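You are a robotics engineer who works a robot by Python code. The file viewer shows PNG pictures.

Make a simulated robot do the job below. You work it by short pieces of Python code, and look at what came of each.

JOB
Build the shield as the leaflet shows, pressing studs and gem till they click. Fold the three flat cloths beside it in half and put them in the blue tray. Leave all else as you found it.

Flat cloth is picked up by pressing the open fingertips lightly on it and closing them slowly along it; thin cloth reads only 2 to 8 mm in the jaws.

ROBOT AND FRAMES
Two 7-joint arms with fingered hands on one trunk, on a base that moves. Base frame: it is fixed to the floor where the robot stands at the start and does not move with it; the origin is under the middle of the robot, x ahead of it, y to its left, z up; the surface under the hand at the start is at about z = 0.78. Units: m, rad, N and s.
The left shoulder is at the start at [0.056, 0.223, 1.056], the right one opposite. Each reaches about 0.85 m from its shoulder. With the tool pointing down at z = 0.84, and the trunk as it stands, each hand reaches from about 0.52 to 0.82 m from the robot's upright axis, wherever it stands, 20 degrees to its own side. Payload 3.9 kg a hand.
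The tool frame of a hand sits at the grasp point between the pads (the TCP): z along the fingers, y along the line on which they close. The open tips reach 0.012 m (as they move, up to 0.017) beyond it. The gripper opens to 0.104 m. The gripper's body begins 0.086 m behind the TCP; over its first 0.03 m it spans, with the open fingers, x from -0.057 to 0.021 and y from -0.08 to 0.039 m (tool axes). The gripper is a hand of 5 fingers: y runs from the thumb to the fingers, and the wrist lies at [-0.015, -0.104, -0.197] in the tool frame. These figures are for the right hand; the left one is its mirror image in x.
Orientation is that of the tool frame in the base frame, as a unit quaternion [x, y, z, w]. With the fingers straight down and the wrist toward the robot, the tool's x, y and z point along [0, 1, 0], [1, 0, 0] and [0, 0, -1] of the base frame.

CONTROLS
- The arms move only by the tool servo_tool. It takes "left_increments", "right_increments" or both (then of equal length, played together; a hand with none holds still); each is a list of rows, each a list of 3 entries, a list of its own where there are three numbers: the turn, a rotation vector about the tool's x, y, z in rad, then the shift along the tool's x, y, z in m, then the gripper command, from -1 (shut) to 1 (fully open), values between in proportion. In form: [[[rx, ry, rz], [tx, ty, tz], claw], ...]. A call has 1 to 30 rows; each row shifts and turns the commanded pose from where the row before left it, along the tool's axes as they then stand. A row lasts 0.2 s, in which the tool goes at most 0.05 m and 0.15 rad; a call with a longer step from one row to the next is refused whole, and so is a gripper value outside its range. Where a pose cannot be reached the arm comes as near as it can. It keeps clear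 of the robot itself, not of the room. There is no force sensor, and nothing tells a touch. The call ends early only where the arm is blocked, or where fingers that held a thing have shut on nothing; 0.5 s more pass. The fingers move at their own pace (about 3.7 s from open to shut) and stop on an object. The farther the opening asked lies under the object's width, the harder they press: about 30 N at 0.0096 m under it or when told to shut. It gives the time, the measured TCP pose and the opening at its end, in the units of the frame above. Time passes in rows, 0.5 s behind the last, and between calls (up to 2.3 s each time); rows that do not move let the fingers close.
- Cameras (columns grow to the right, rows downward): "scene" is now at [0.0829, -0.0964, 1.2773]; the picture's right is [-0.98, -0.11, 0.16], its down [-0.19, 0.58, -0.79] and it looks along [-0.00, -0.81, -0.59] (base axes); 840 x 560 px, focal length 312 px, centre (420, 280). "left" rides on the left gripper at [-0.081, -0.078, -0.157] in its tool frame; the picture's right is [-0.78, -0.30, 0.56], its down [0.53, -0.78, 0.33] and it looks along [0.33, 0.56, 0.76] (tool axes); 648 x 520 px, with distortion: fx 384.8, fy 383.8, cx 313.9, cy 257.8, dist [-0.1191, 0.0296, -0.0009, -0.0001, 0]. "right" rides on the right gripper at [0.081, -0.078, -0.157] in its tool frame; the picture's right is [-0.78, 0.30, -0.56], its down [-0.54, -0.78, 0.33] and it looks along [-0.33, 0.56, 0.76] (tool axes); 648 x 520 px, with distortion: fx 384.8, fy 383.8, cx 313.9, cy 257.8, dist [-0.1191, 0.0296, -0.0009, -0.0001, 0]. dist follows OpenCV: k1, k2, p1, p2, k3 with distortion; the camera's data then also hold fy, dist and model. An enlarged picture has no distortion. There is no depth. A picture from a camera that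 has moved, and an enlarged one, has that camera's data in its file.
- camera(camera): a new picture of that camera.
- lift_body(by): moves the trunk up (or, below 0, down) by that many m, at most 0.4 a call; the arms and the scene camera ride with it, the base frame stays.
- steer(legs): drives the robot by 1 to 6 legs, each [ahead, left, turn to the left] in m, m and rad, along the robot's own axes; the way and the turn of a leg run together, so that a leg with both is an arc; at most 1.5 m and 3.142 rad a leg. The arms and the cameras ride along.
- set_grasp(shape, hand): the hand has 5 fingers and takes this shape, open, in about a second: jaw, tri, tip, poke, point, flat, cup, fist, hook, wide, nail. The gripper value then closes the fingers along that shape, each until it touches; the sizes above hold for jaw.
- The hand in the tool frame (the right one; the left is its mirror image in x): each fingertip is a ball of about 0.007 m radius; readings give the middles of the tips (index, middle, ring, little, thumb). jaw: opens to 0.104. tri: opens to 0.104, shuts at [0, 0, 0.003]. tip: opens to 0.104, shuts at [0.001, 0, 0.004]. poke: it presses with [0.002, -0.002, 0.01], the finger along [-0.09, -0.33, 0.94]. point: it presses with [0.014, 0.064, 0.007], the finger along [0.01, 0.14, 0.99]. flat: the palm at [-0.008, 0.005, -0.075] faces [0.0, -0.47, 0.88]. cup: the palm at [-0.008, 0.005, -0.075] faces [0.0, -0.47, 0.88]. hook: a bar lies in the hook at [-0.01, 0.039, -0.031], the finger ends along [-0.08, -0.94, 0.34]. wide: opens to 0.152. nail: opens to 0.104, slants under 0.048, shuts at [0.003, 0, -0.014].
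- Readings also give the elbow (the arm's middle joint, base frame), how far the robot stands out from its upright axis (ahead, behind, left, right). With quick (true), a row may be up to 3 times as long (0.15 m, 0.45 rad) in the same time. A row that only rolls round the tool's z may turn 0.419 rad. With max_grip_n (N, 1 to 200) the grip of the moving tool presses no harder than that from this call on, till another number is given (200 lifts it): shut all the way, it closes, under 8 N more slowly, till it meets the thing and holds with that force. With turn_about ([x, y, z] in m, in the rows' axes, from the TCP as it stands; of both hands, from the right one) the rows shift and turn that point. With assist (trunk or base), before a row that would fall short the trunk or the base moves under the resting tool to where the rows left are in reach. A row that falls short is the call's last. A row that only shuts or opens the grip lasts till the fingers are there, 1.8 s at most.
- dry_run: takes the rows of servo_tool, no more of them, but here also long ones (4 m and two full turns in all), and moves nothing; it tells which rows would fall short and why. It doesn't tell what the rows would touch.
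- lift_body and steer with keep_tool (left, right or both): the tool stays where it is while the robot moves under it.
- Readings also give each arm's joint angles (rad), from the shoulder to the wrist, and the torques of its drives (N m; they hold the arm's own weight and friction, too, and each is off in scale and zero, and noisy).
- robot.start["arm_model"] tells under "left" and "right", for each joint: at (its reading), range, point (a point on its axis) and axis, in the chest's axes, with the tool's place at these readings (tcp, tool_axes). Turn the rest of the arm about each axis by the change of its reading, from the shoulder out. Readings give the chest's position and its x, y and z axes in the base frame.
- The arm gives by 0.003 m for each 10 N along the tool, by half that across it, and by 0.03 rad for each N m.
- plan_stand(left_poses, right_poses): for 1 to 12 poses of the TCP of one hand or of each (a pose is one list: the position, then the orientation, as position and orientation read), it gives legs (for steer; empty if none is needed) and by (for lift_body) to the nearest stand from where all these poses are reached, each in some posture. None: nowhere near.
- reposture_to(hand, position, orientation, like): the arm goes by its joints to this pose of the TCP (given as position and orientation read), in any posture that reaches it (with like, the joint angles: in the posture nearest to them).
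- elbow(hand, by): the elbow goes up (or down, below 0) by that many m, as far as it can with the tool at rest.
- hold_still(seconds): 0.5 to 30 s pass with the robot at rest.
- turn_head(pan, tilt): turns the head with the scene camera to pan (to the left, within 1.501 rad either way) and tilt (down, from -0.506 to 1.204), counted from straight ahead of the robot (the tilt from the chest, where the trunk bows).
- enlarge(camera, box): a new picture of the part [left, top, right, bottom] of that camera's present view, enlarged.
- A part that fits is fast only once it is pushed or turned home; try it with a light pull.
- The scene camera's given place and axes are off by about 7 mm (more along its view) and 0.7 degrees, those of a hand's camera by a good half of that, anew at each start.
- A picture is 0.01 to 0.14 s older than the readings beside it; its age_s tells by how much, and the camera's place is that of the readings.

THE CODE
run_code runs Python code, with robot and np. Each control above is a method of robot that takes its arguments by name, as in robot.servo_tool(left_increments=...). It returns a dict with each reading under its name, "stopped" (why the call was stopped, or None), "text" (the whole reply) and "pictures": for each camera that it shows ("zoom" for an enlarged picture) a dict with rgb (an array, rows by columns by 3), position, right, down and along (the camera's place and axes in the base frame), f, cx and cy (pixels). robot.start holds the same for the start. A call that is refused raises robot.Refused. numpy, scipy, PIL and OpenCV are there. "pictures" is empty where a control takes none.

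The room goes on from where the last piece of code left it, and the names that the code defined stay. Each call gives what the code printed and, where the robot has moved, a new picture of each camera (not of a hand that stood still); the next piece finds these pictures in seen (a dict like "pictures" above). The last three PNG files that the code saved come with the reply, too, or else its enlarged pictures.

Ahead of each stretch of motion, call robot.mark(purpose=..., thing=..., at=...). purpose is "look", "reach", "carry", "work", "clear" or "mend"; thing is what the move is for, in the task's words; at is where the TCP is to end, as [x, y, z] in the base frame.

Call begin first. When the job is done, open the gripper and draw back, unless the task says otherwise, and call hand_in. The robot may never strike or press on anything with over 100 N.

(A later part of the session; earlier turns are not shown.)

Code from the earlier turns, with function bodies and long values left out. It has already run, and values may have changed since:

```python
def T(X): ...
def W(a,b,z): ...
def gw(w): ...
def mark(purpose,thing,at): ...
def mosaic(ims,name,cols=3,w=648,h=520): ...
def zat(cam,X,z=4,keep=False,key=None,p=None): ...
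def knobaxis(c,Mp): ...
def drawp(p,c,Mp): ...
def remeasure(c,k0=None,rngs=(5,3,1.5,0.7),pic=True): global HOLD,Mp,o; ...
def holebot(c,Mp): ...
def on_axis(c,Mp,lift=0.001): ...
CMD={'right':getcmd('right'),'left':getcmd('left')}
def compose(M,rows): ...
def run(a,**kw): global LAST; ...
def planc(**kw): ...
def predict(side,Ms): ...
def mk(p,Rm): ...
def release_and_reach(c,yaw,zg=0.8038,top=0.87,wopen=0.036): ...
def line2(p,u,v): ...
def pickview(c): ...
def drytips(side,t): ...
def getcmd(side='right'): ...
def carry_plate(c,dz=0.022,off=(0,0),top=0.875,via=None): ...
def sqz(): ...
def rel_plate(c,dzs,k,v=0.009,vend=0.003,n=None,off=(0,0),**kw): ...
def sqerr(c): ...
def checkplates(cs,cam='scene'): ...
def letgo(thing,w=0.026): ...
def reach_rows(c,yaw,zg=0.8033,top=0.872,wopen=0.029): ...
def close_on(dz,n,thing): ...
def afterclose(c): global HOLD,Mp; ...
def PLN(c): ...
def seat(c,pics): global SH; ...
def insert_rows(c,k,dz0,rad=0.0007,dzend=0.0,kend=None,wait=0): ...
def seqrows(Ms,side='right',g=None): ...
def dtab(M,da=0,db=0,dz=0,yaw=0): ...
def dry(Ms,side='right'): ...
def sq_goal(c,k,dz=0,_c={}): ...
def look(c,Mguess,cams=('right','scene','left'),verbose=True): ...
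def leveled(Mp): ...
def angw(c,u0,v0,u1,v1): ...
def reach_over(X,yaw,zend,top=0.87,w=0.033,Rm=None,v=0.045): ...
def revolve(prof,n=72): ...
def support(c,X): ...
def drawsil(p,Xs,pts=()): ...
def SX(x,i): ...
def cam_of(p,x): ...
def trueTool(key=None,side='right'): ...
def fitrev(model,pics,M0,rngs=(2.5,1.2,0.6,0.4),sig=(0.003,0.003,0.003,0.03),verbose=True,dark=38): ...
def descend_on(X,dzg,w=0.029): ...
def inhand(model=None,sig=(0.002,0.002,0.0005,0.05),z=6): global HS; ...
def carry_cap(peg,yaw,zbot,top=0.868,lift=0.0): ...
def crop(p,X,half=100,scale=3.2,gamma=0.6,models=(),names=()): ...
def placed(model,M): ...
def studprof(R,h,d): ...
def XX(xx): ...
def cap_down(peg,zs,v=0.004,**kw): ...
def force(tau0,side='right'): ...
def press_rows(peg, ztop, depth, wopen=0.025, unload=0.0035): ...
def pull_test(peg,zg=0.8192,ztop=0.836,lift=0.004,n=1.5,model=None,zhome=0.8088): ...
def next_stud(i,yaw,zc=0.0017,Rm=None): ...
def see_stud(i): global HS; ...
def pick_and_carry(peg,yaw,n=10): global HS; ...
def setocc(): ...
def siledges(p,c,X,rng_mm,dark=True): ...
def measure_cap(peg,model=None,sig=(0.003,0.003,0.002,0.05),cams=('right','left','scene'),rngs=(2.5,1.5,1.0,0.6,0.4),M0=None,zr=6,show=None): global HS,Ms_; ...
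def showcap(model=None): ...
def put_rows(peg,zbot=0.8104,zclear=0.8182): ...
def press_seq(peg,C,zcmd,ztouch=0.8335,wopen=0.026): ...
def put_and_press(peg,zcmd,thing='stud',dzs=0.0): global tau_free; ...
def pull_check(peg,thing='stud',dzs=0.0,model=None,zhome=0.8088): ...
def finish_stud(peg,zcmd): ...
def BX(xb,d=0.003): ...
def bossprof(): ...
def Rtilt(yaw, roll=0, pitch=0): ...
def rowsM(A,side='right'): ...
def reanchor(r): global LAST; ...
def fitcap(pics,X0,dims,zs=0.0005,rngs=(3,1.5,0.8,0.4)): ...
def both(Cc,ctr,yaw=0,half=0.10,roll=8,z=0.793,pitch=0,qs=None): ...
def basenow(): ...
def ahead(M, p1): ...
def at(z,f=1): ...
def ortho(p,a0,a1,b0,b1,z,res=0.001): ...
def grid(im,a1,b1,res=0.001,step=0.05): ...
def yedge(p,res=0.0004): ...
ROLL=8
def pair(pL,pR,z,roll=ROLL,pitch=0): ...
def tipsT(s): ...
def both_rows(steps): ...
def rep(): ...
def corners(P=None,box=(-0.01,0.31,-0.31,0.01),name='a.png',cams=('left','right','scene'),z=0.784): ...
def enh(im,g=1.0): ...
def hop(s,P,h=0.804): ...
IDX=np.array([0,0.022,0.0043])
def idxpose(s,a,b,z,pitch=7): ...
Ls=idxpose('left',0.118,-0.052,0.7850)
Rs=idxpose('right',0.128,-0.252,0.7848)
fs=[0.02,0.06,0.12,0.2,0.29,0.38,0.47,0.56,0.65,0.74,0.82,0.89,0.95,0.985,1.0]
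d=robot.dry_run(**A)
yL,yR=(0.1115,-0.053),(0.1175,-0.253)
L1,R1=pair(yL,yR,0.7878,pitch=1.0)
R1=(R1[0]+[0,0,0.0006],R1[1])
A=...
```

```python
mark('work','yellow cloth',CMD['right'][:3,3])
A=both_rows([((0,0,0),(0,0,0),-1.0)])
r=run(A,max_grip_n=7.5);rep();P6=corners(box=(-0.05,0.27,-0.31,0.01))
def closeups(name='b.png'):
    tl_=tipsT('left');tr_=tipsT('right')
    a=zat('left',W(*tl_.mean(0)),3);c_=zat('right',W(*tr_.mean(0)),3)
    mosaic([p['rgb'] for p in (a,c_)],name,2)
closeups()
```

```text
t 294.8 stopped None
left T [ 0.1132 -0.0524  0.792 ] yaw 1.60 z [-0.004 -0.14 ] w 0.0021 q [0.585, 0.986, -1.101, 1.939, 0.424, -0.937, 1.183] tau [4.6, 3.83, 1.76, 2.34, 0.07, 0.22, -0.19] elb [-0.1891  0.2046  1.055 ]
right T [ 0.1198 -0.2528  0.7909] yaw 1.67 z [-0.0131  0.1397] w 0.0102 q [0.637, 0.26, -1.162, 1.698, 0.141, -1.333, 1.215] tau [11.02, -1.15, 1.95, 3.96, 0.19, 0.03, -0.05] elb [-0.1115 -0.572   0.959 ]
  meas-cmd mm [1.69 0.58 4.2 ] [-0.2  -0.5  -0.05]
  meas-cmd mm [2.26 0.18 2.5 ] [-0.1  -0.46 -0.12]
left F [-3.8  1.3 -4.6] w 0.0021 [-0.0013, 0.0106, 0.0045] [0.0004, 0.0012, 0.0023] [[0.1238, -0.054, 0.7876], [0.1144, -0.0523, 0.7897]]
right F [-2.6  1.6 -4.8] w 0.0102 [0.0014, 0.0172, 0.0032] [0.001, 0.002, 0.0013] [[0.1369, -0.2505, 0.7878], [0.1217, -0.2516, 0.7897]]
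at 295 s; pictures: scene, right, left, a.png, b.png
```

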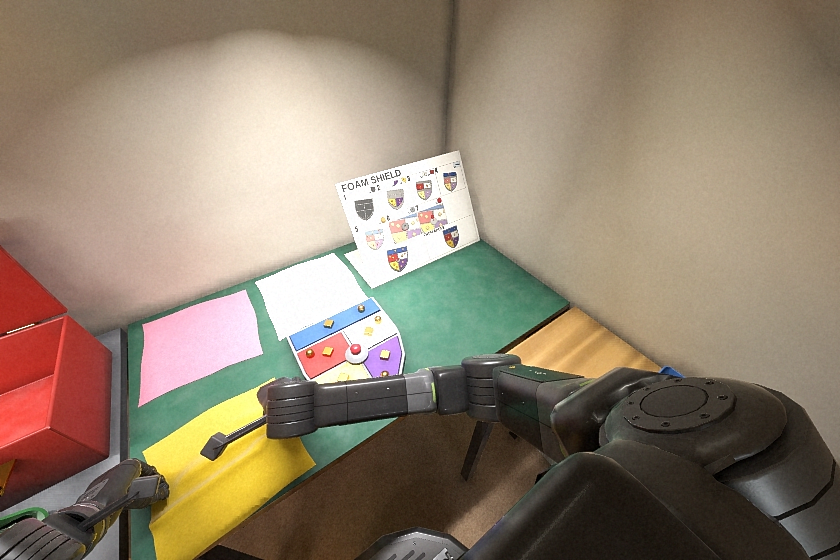

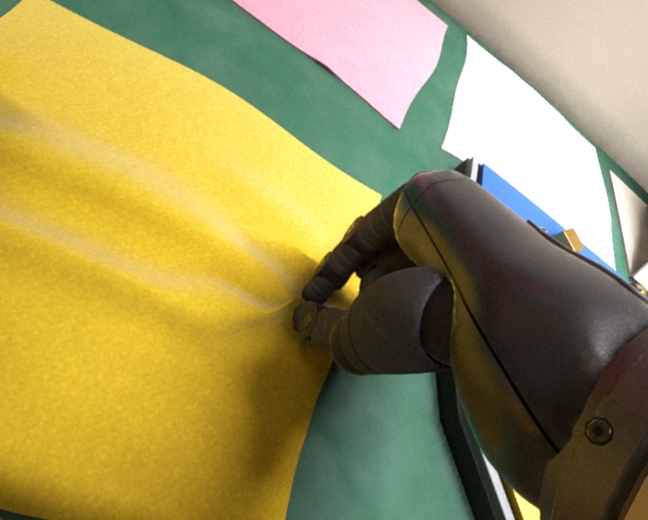

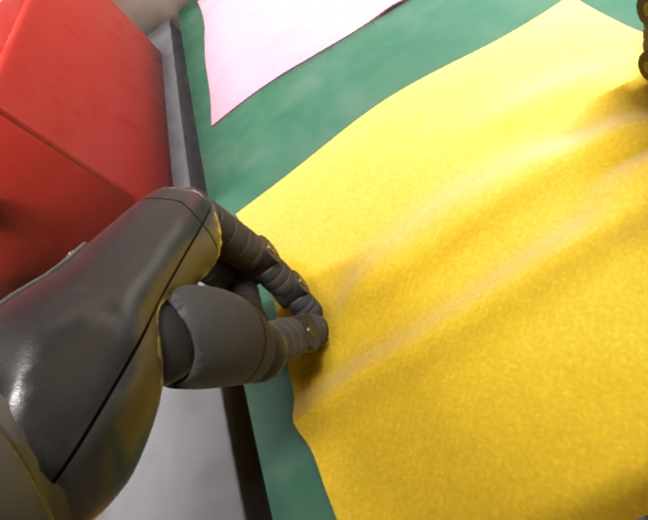

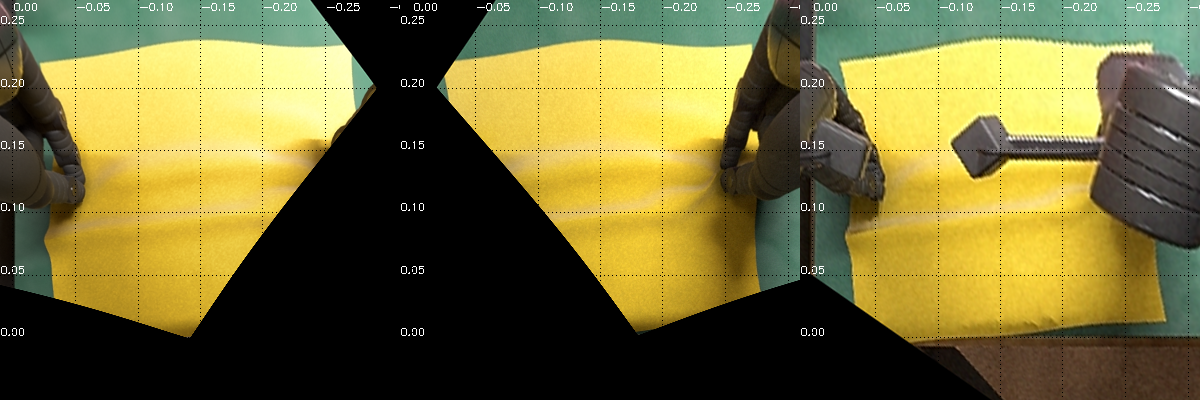

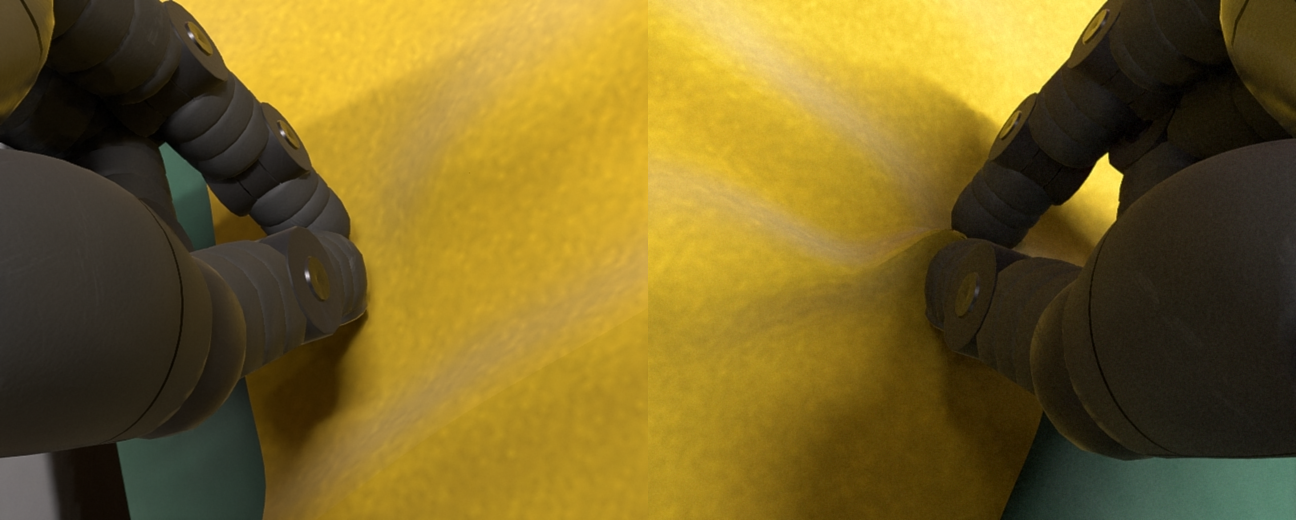

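```python
mark('mend','yellow cloth',CMD['left'][:3,3])
C=CMD['left'];Rn=pair(yL,yR,0.79,pitch=0.35)[0][1]
M1=mk(C[:3,3]+[0,0,-0.001],Rn);M2=mk(C[:3,3]+[0,0,-0.0025],Rn)
A=seqrows([C,M1,M2],'left',g=gw(0.036));A['left_increments'][0][:2]=[[0,0,0],[0,0,0]]
r=run(A,max_grip_n=15);rep();P6=corners(box=(-0.05,0.27,-0.31,0.01));closeups()
```

```text
t 296.5 stopped None
left T [ 0.1097 -0.0536  0.7904] yaw 1.44 z [-0.0037 -0.1427] w 0.0261 q [0.578, 0.986, -1.103, 1.941, 0.417, -0.93, 1.185] tau [6.54, 4.06, 2.74, 1.22, -0.47, 0.27, -0.25] elb [-0.1914  0.2049  1.055 ]
  meas-cmd mm [-1.83 -0.56  5.1 ] [-0.17  0.13 -0.25]
left F [ 0.9  0.1 -5.7] w 0.0261 [-0.002, 0.0071, -0.0002] [-0.0007, -0.0144, 0.001] [[0.1168, -0.0553, 0.7908], [0.0953, -0.0548, 0.7896]]
right F [-1.9  2.1 -5. ] w 0.0102 [0.0014, 0.0172, 0.0032] [0.001, 0.002, 0.0013] [[0.1355, -0.2503, 0.7878], [0.1204, -0.2514, 0.7897]]
at 297 s; pictures: scene, left, a.png, b.png
```

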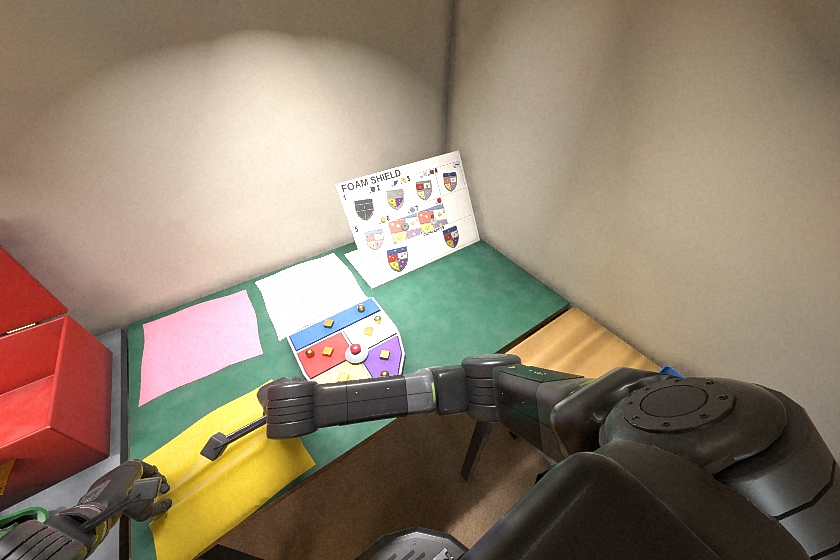

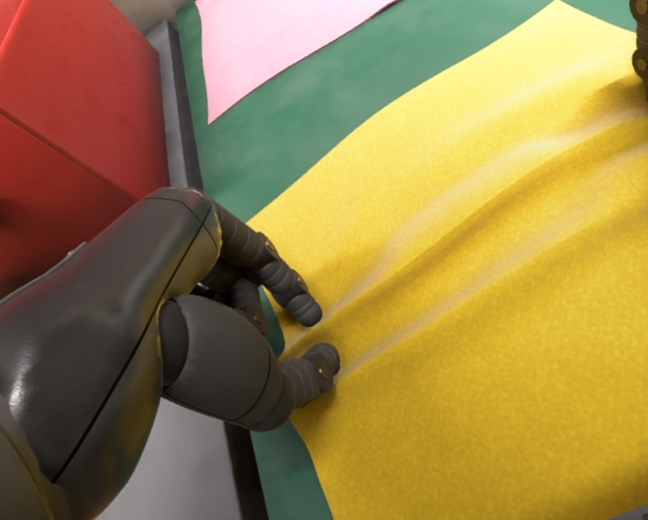

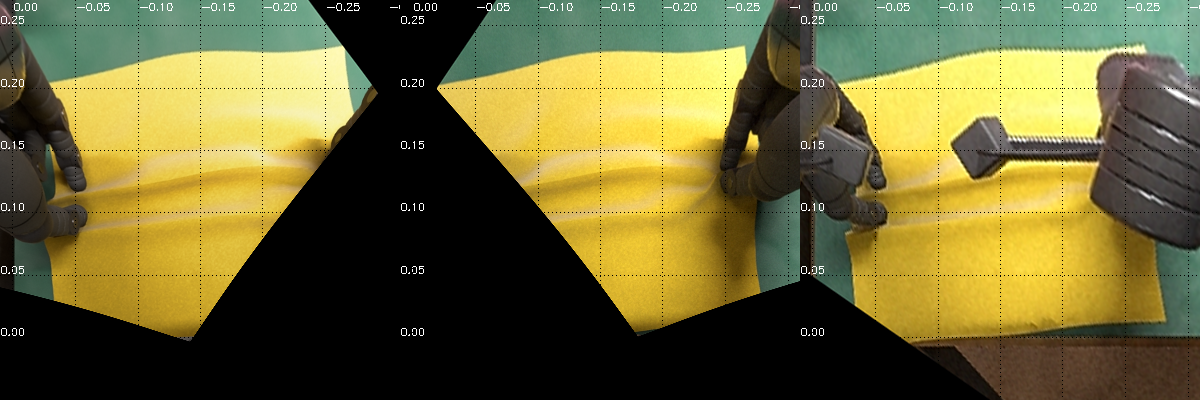

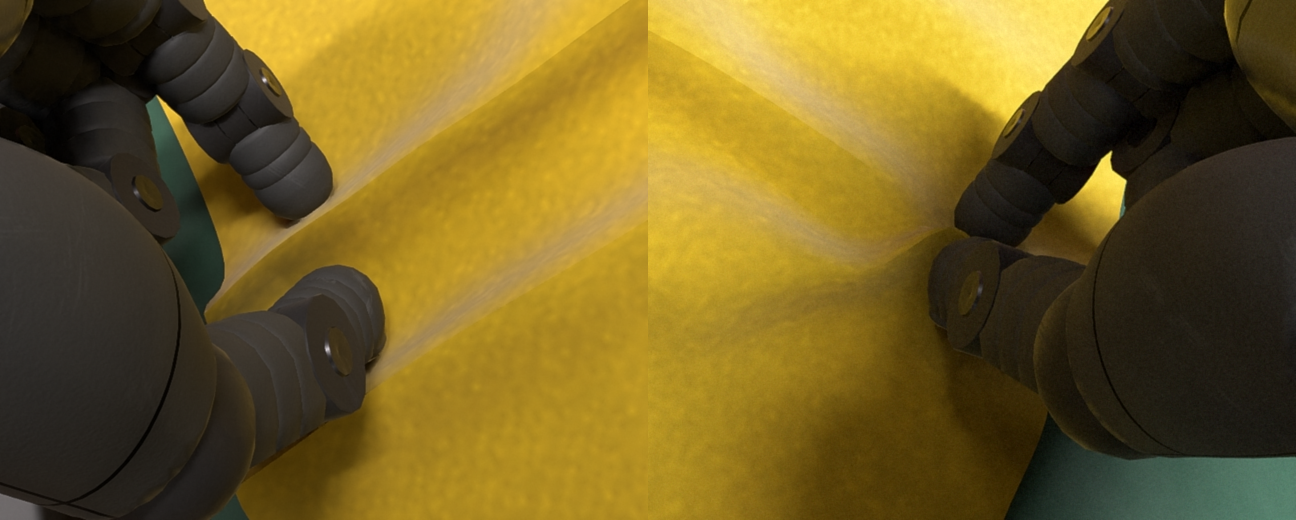

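```python
THB=np.array([0,-0.0245,0.003])
def thbpose(s,a,b,z,pitch=-6):
    Rm=Rtilt(0,ROLL if s=='left' else -ROLL,pitch);return (W(a,b,z)-Rm@THB,Rm)
Ls=thbpose('left',0.152,-0.053,0.7855)
A=planc(left=hop('left',Ls,0.818),gl=gw(0.034),gfrac=(0.1,0.5),blend=0.012,vend=0.003,v=0.022)
Mend=rowsM(A,'left')[-1];M=Mend
for f in (0.08,0.25,0.5,0.75,0.93,1.0):
    N=dtab(Mend,0.029*f);A['left_increments'].append([[0,0,0],(M[:3,:3].T@(N[:3,3]-M[:3,3])).tolist(),gw(0.034)]);M=N
mark('mend','yellow cloth',M[:3,3]);r=run(A);rep();P6=corners(box=(-0.05,0.27,-0.31,0.01))
```

```text
t 300.1 stopped None
left T [ 0.2039 -0.0525  0.7941] yaw 0.12 z [ 0.0981 -0.1406] w 0.0327 q [0.7, 0.846, -1.101, 1.66, 0.452, -0.794, 1.045] tau [8.52, 3.23, 3.59, 2.04, -0.55, 0.6, -0.15] elb [-0.1497  0.174   1.043 ]
  meas-cmd mm [-1.12 -0.13  3.09] [ 0.04  0.31 -0.31]
left F [ 2.5 -1.8 -3.3] w 0.0327 [-0.0001, 0.0243, 0.0038] [-0.0012, -0.0192, 0.0022] [[0.2285, -0.0531, 0.7928], [0.185, -0.0541, 0.7902]]
right F [-1.8  0.8 -5.2] w 0.0099 [0.0014, 0.0166, 0.003] [0.001, 0.002, 0.0013] [[0.1357, -0.2504, 0.788], [0.1211, -0.2515, 0.7897]]
at 300 s; pictures: scene, left, a.png
```

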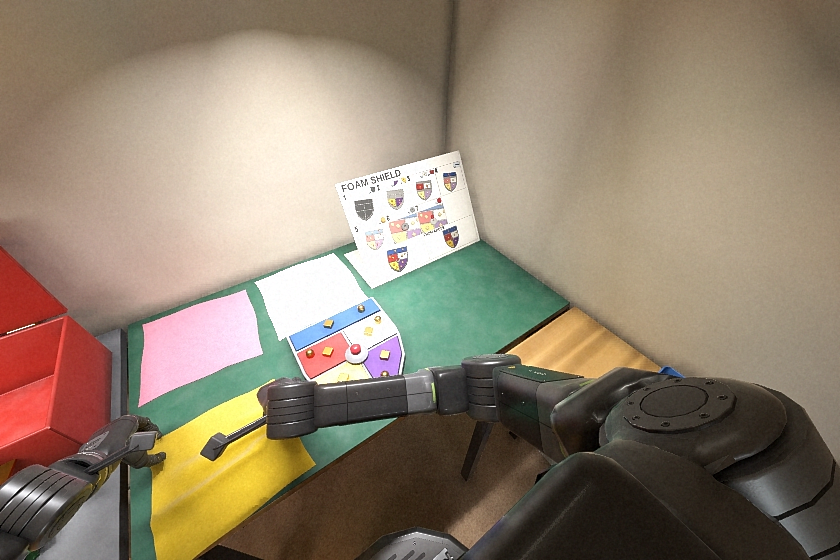

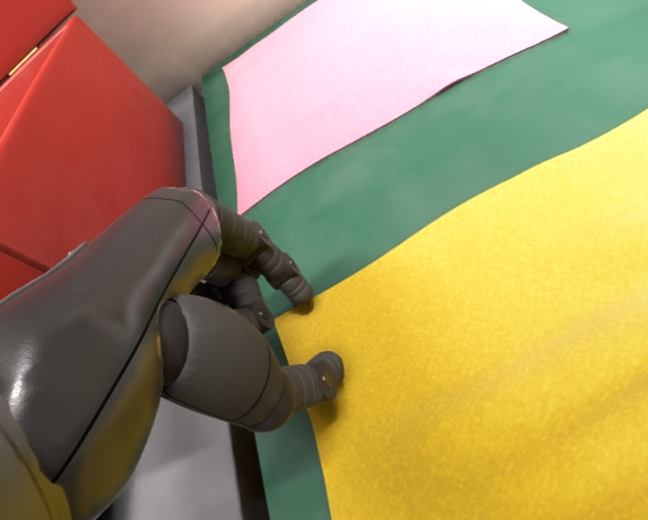

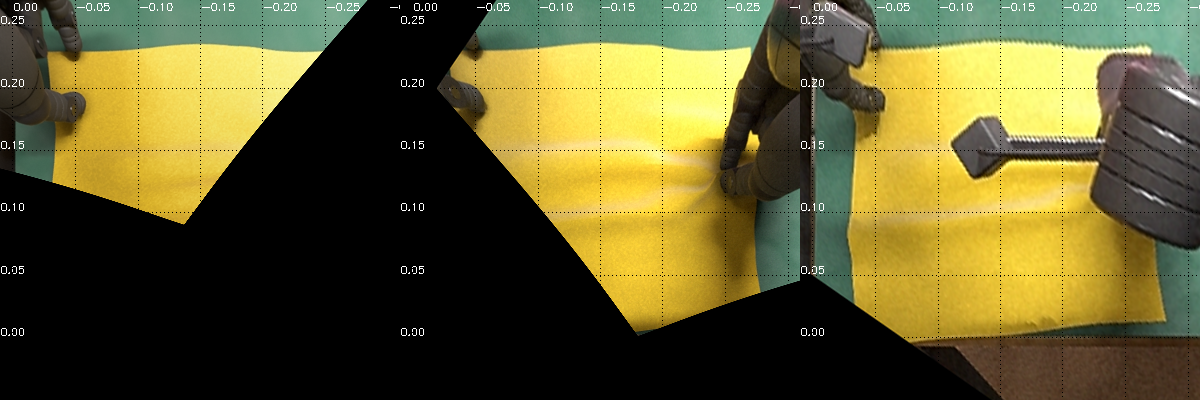

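```python
A=seqrows([dtab(CMD['left'],0.004),dtab(CMD['left'],0.008)],'left');C0=CMD['left'].copy();CMD['left']=dtab(C0,0.008)
yL=(0.114,-0.054);L1=pair(yL,(0.119,-0.253),0.7842,pitch=0.9)[0]
B=planc(left=hop('left',L1,0.808),gl=gw(0.034),blend=0.01,vend=0.002,v=0.025);CMD['left']=C0
A['left_increments']+=B['left_increments']
mark('mend','yellow cloth',L1[0]);r=run(A);rep();P6=corners(box=(-0.05,0.27,-0.31,0.01))
```

```text
t 302.6 stopped None
left T [ 0.1139 -0.0539  0.792 ] yaw 1.18 z [-0.0068 -0.1433] w 0.033 q [0.595, 0.984, -1.107, 1.934, 0.438, -0.932, 1.173] tau [4.54, 3.4, 0.73, 0.89, -0.13, 0.06, -0.32] elb [-0.1879  0.204   1.055 ]
  meas-cmd mm [-0.09  0.14  7.8 ] [-0.32 -0.25 -0.2 ]
left F [ -0.2  -0.7 -10. ] w 0.033 [-0.0003, 0.021, 0.002] [0.0009, -0.0237, 0.0028] [[0.1349, -0.054, 0.7899], [0.0902, -0.0539, 0.7893]]
right F [-3.   1.3 -4.3] w 0.0099 [0.0014, 0.0166, 0.003] [0.001, 0.002, 0.0013] [[0.1355, -0.2504, 0.788], [0.1209, -0.2515, 0.7897]]
at 303 s; pictures: scene, left, a.png
```

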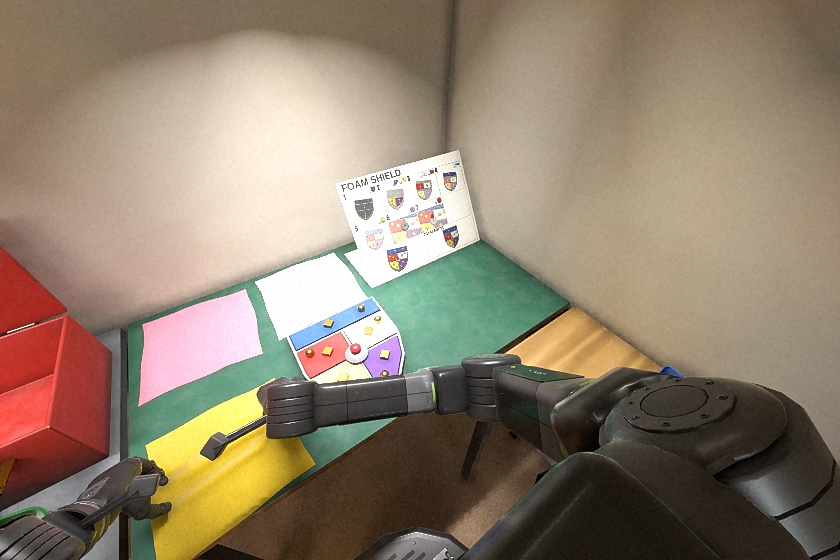

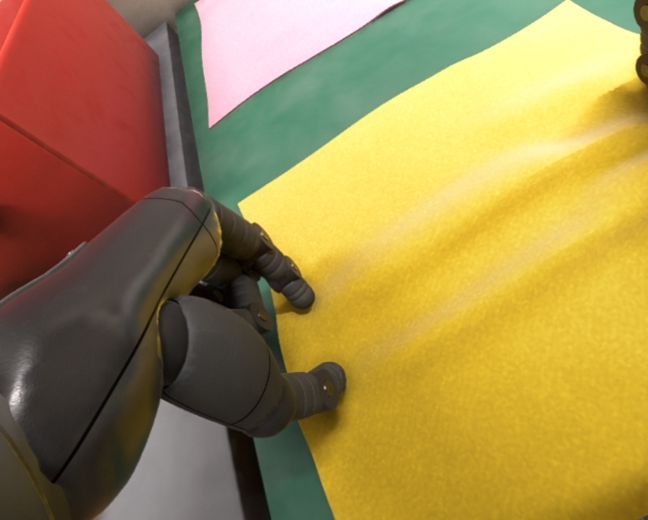

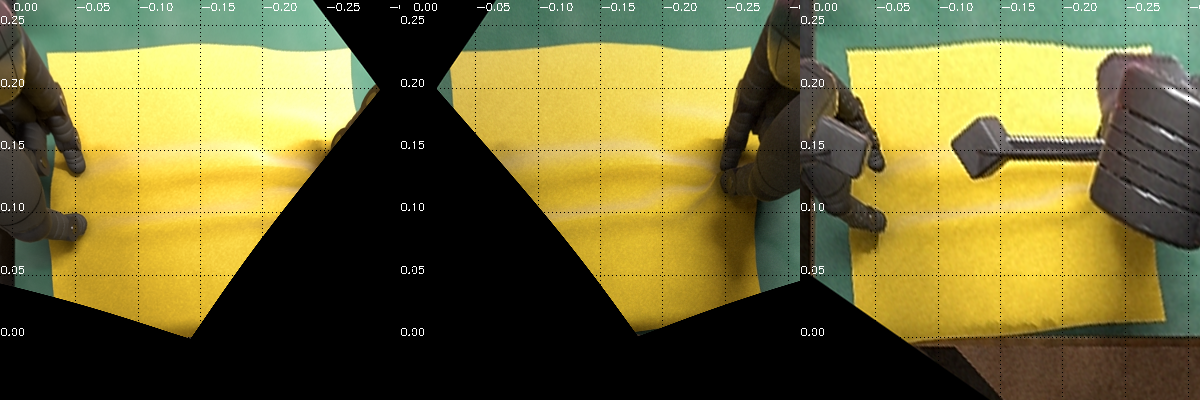

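```python
mark('work','yellow cloth',CMD['left'][:3,3])
r=run({'left_increments':[[[0,0,0],[0,0,0],-1.0]]},max_grip_n=7.9);rep();P6=corners(box=(-0.05,0.27,-0.31,0.01));closeups()
```

```text
t 303.4 stopped None
left T [ 0.1104 -0.0542  0.7912] yaw 1.11 z [-0.0228 -0.1419] w 0.0255 q [0.6, 0.984, -1.11, 1.934, 0.456, -0.941, 1.162] tau [6.05, 3.69, 1.92, 0.91, -0.69, 0.39, -0.24] elb [-0.1869  0.2043  1.055 ]
  meas-cmd mm [-3.56 -0.25  7.  ] [ 0.06  0.6  -0.26]
left F [ 1.6 -0.9 -8.2] w 0.0255 [-0.0017, 0.0101, 0.0007] [0.0017, -0.0209, 0.0017] [[0.1206, -0.0558, 0.7905], [0.0895, -0.0532, 0.7898]]
right F [-2.9  1.5 -4.3] w 0.0099 [0.0014, 0.0166, 0.003] [0.001, 0.002, 0.0013] [[0.1347, -0.2505, 0.7881], [0.1201, -0.2515, 0.7898]]
at 303 s; pictures: scene, left, a.png, b.png
```

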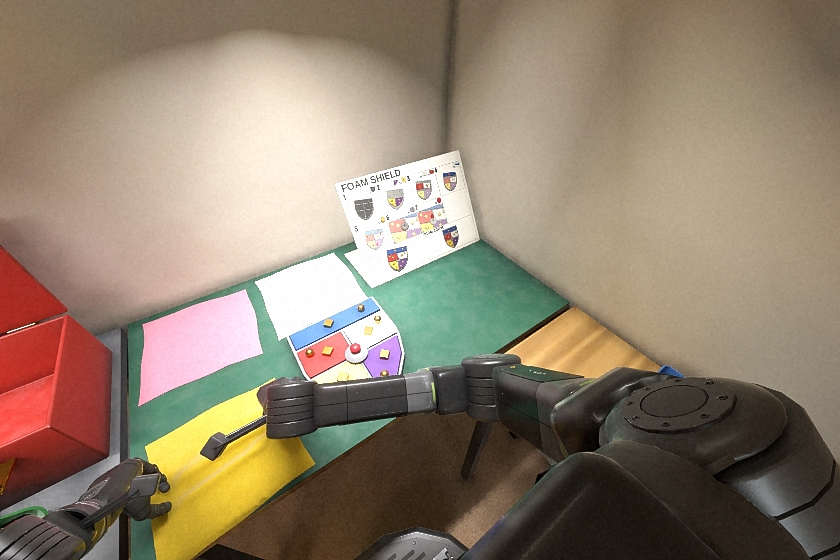

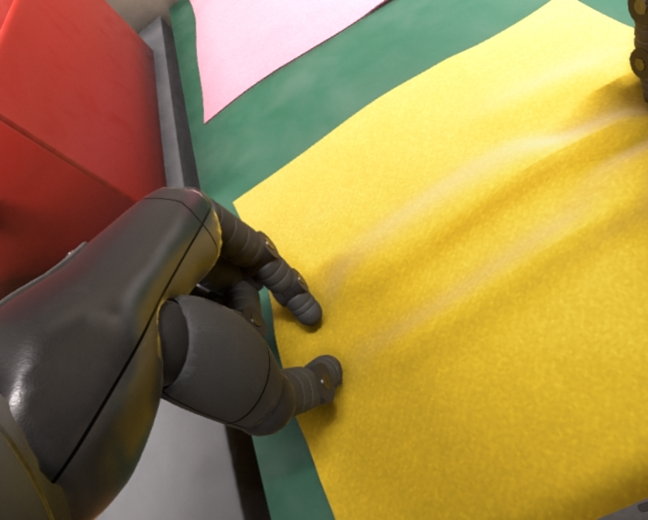

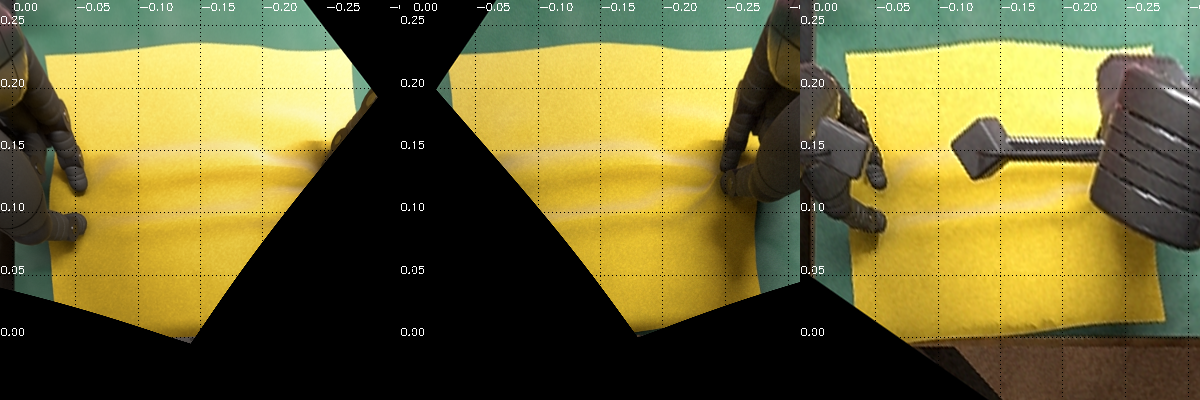

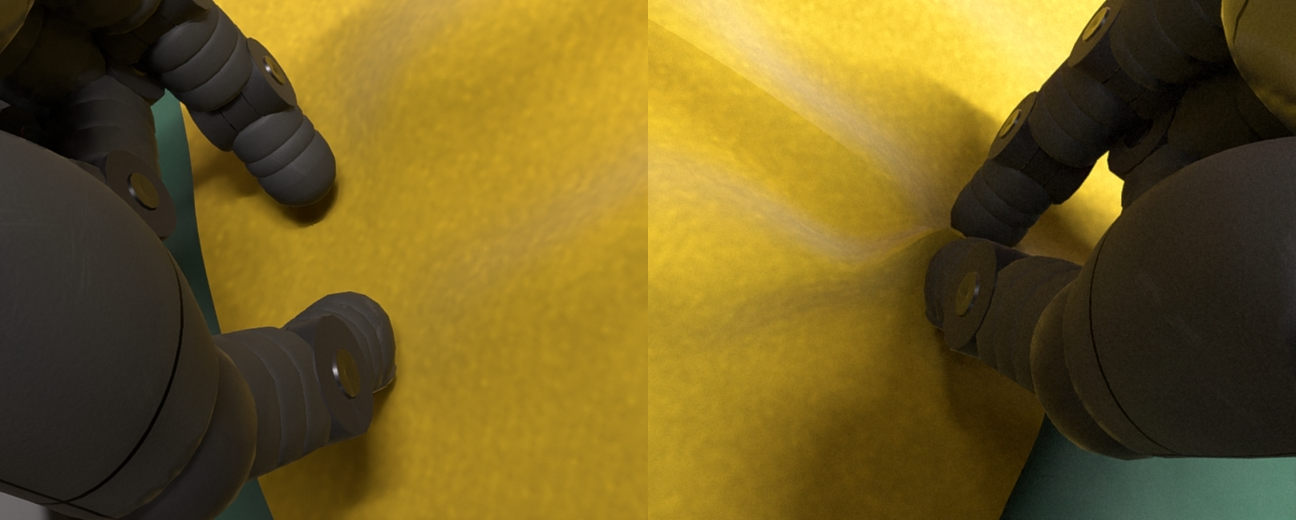

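```python
mark('mend','yellow cloth',L1[0]);C=CMD['left']
L1=pair((0.1135,-0.054),(0.119,-0.253),0.7866,pitch=1.0)[0];M1=mk(*L1)
Ms=[dtab(C,0,0,0.007),dtab(M1,0,0,0.011),dtab(M1,0,0,0.011),dtab(M1,0,0,0.0065),dtab(M1,0,0,0.003),M1]
A=seqrows(Ms,'left',g=gw(0.038));A['left_increments'][2][:2]=[[0,0,0],[0,0,0]];A['left_increments'][0][2]=-1.0
r=run(A);rep();P6=corners(box=(-0.05,0.27,-0.31,0.01))
tl_=tipsT('left');mosaic([enh(zat('left',W(*tl_[i]),6)['rgb'],0.8) for i in (0,1)],'b.png',2)
```

```text
t 304.9 stopped None
left T [ 0.1137 -0.0539  0.7922] yaw 1.68 z [-0.0062 -0.1432] w 0.0393 q [0.586, 0.981, -1.098, 1.937, 0.429, -0.941, 1.18] tau [4.59, 4.02, 1.53, 2.02, -0.09, 0.1, -0.17] elb [-0.1888  0.2037  1.054 ]
  meas-cmd mm [0.23 0.07 5.6 ] [-0.33 -0.31  0.17]
left F [-3.3  1.5 -5.4] w 0.0393 [-0.0001, 0.0256, 0.0031] [0.001, -0.0272, 0.0031] [[0.1393, -0.0537, 0.7889], [0.0865, -0.0542, 0.7893]]
right F [-0.   2.2 -6.2] w 0.0096 [0.0014, 0.0166, 0.003] [0.001, 0.002, 0.0013] [[0.1353, -0.2505, 0.788], [0.1207, -0.2515, 0.7897]]
at 305 s; pictures: scene, left, a.png, b.png
```

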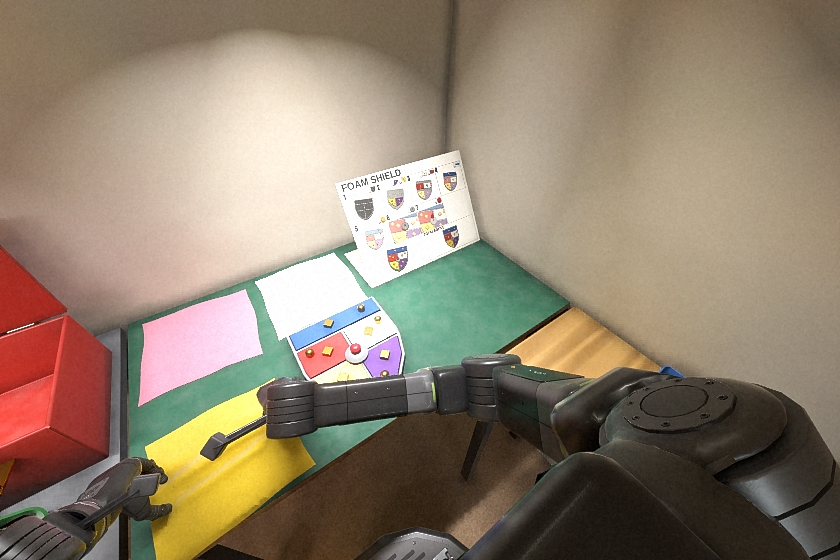

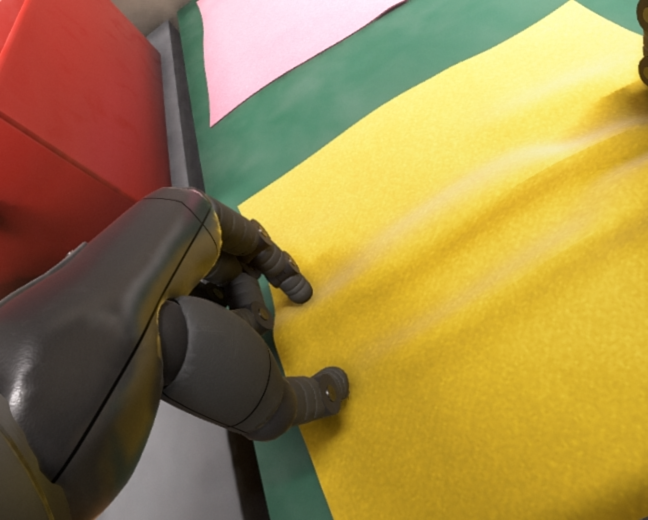

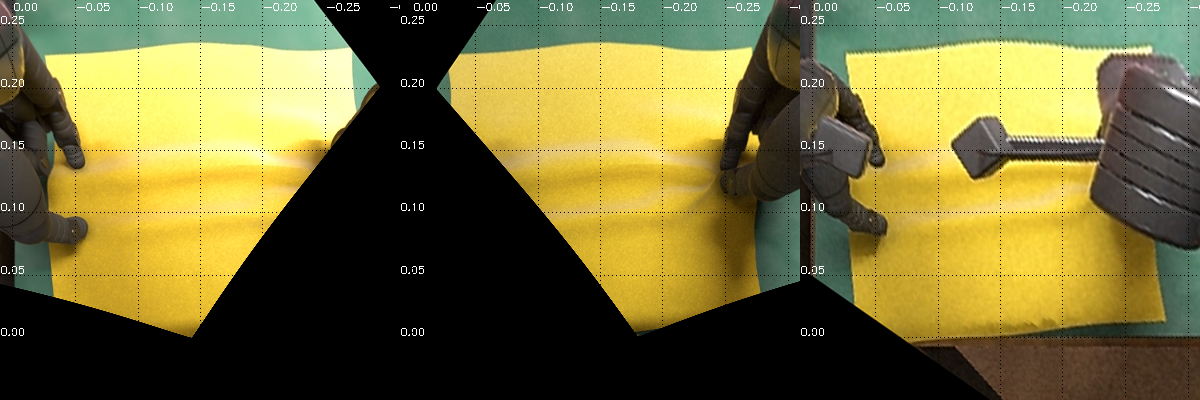

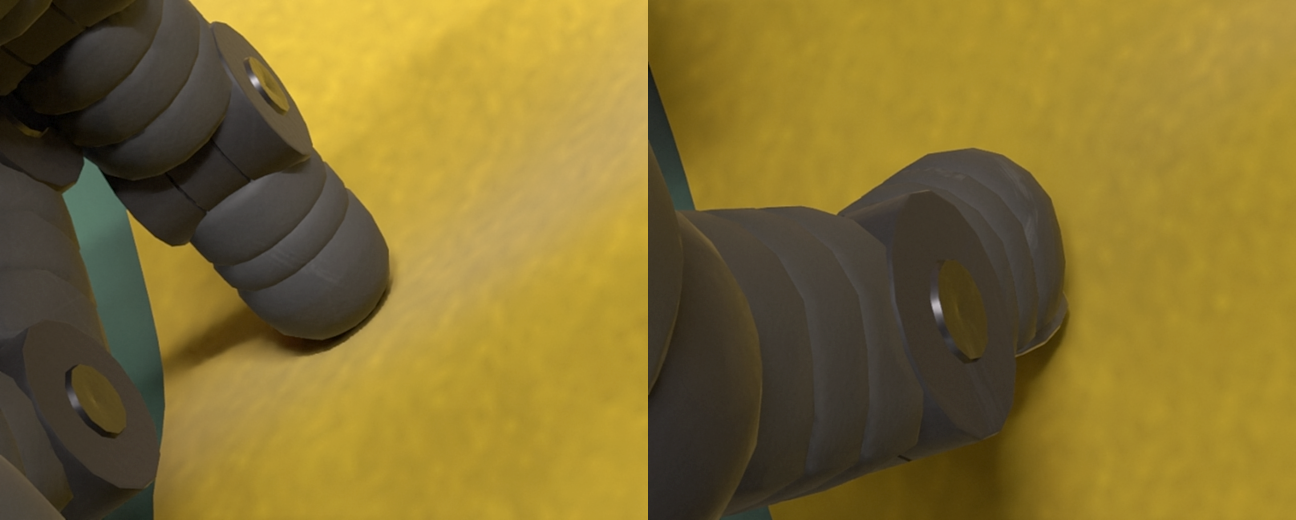

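```python
C=CMD['left'];L1=pair((0.1075,-0.054),(0.113,-0.253),0.7864,pitch=1.0)[0];M1=mk(*L1)
Ms=[dtab(C,0,0,0.008),dtab(C,0,0,0.016),dtab(M1,0,0,0.017),dtab(M1,0,0,0.017),dtab(M1,0,0,0.009),dtab(M1,0,0,0.004),M1]
A=seqrows(Ms,'left',g=gw(0.023));A['left_increments'][3][:2]=[[0,0,0],[0,0,0]];A['left_increments'][0][2]=gw(0.038);A['left_increments'][1][2]=gw(0.038)
mark('mend','yellow cloth',L1[0]);r=run(A);rep();P6=corners(box=(-0.05,0.27,-0.31,0.01))
tl_=tipsT('left');mosaic([enh(zat('left',W(*tl_.mean(0)),4)['rgb'],0.8),zat('scene',W(*tl_.mean(0)),6)['rgb']],'b.png',2)
```

```text
t 306.7 stopped None
left T [ 0.1058 -0.054   0.7912] yaw 1.65 z [-0.0134 -0.1431] w 0.0204 q [0.585, 0.993, -1.115, 1.953, 0.424, -0.941, 1.197] tau [6.15, 3.46, 2.5, 1.07, -0.48, 0.37, -0.28] elb [-0.1908  0.2061  1.057 ]
  meas-cmd mm [-1.71  0.02  4.8 ] [-0.19  0.08  0.14]
left F [ 1.5 -1.2 -7.6] w 0.0204 [-0.0007, 0.0081, 0.0012] [0.0001, -0.0158, 0.0023] [[0.1139, -0.0546, 0.79], [0.09, -0.0547, 0.7892]]
right F [-1.4  1.8 -5.1] w 0.0096 [0.0014, 0.0166, 0.003] [0.001, 0.002, 0.0013] [[0.1351, -0.2504, 0.788], [0.1205, -0.2515, 0.7897]]
at 307 s; pictures: scene, left, a.png, b.png
```

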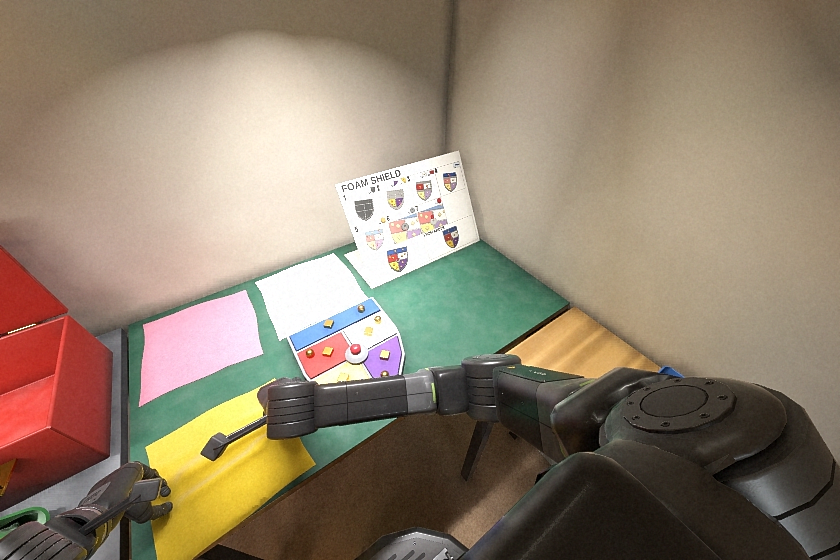

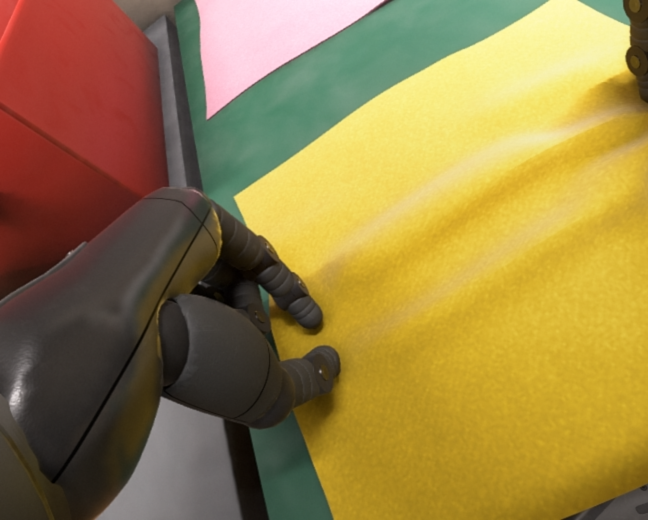

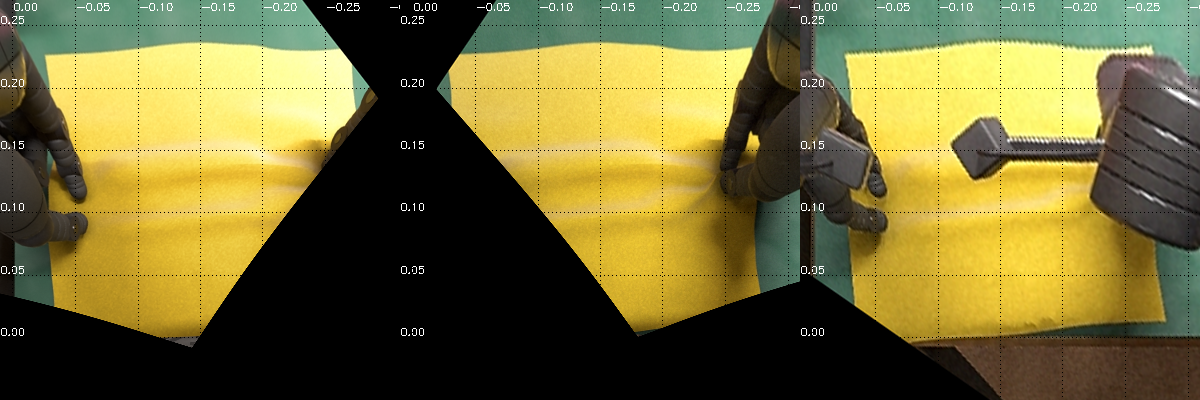

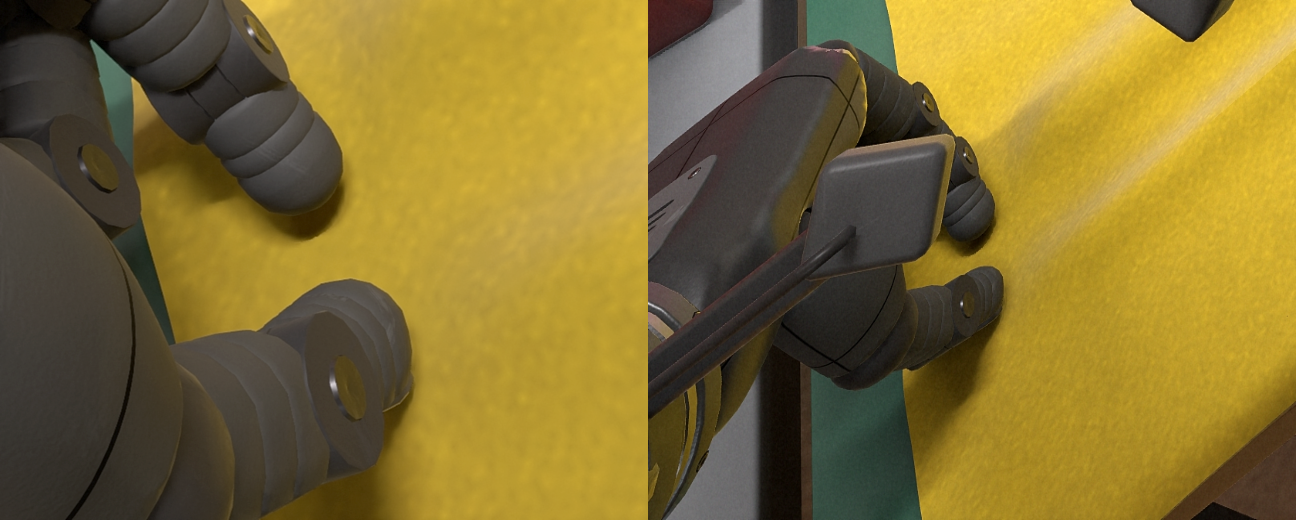

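```python
C=CMD['left'];L1=pair((0.1065,-0.054),(0.112,-0.253),0.7868,pitch=1.0)[0];M1=mk(*L1)
Ms=[dtab(C,0,0,0.008),dtab(M1,0,0,0.013),dtab(M1,0,0,0.013),dtab(M1,0,0,0.008),dtab(M1,0,0,0.004),M1]
A=seqrows(Ms,'left',g=gw(0.0275));A['left_increments'][2][:2]=[[0,0,0],[0,0,0]];A['left_increments'][0][2]=gw(0.023)
mark('mend','yellow cloth',L1[0]);r=run(A);rep();P6=corners(box=(-0.05,0.27,-0.31,0.01))
tl_=tipsT('left');mosaic([enh(zat('left',W(*tl_.mean(0)),4)['rgb'],0.8),zat('scene',W(*tl_.mean(0)),6)['rgb']],'b.png',2)
```

```text
t 308.6 stopped None
left T [ 0.1075 -0.0537  0.7924] yaw 1.68 z [-0.0067 -0.1404] w 0.0279 q [0.579, 0.993, -1.107, 1.955, 0.417, -0.941, 1.197] tau [5.05, 3.94, 1.53, 1.76, -0.05, 0.21, -0.2] elb [-0.1917  0.2058  1.057 ]
  meas-cmd mm [0.99 0.3  5.6 ] [-0.17 -0.34  0.17]
left F [-2.2  0.9 -6. ] w 0.0279 [0.0, 0.0192, 0.0036] [0.0011, -0.0229, 0.0028] [[0.1267, -0.0536, 0.7886], [0.0845, -0.0537, 0.7897]]
right F [-2.3  1.  -4.4] w 0.0096 [0.0014, 0.0166, 0.003] [0.001, 0.002, 0.0013] [[0.1354, -0.2504, 0.788], [0.1208, -0.2515, 0.7897]]
at 309 s; pictures: scene, left, a.png, b.png
```

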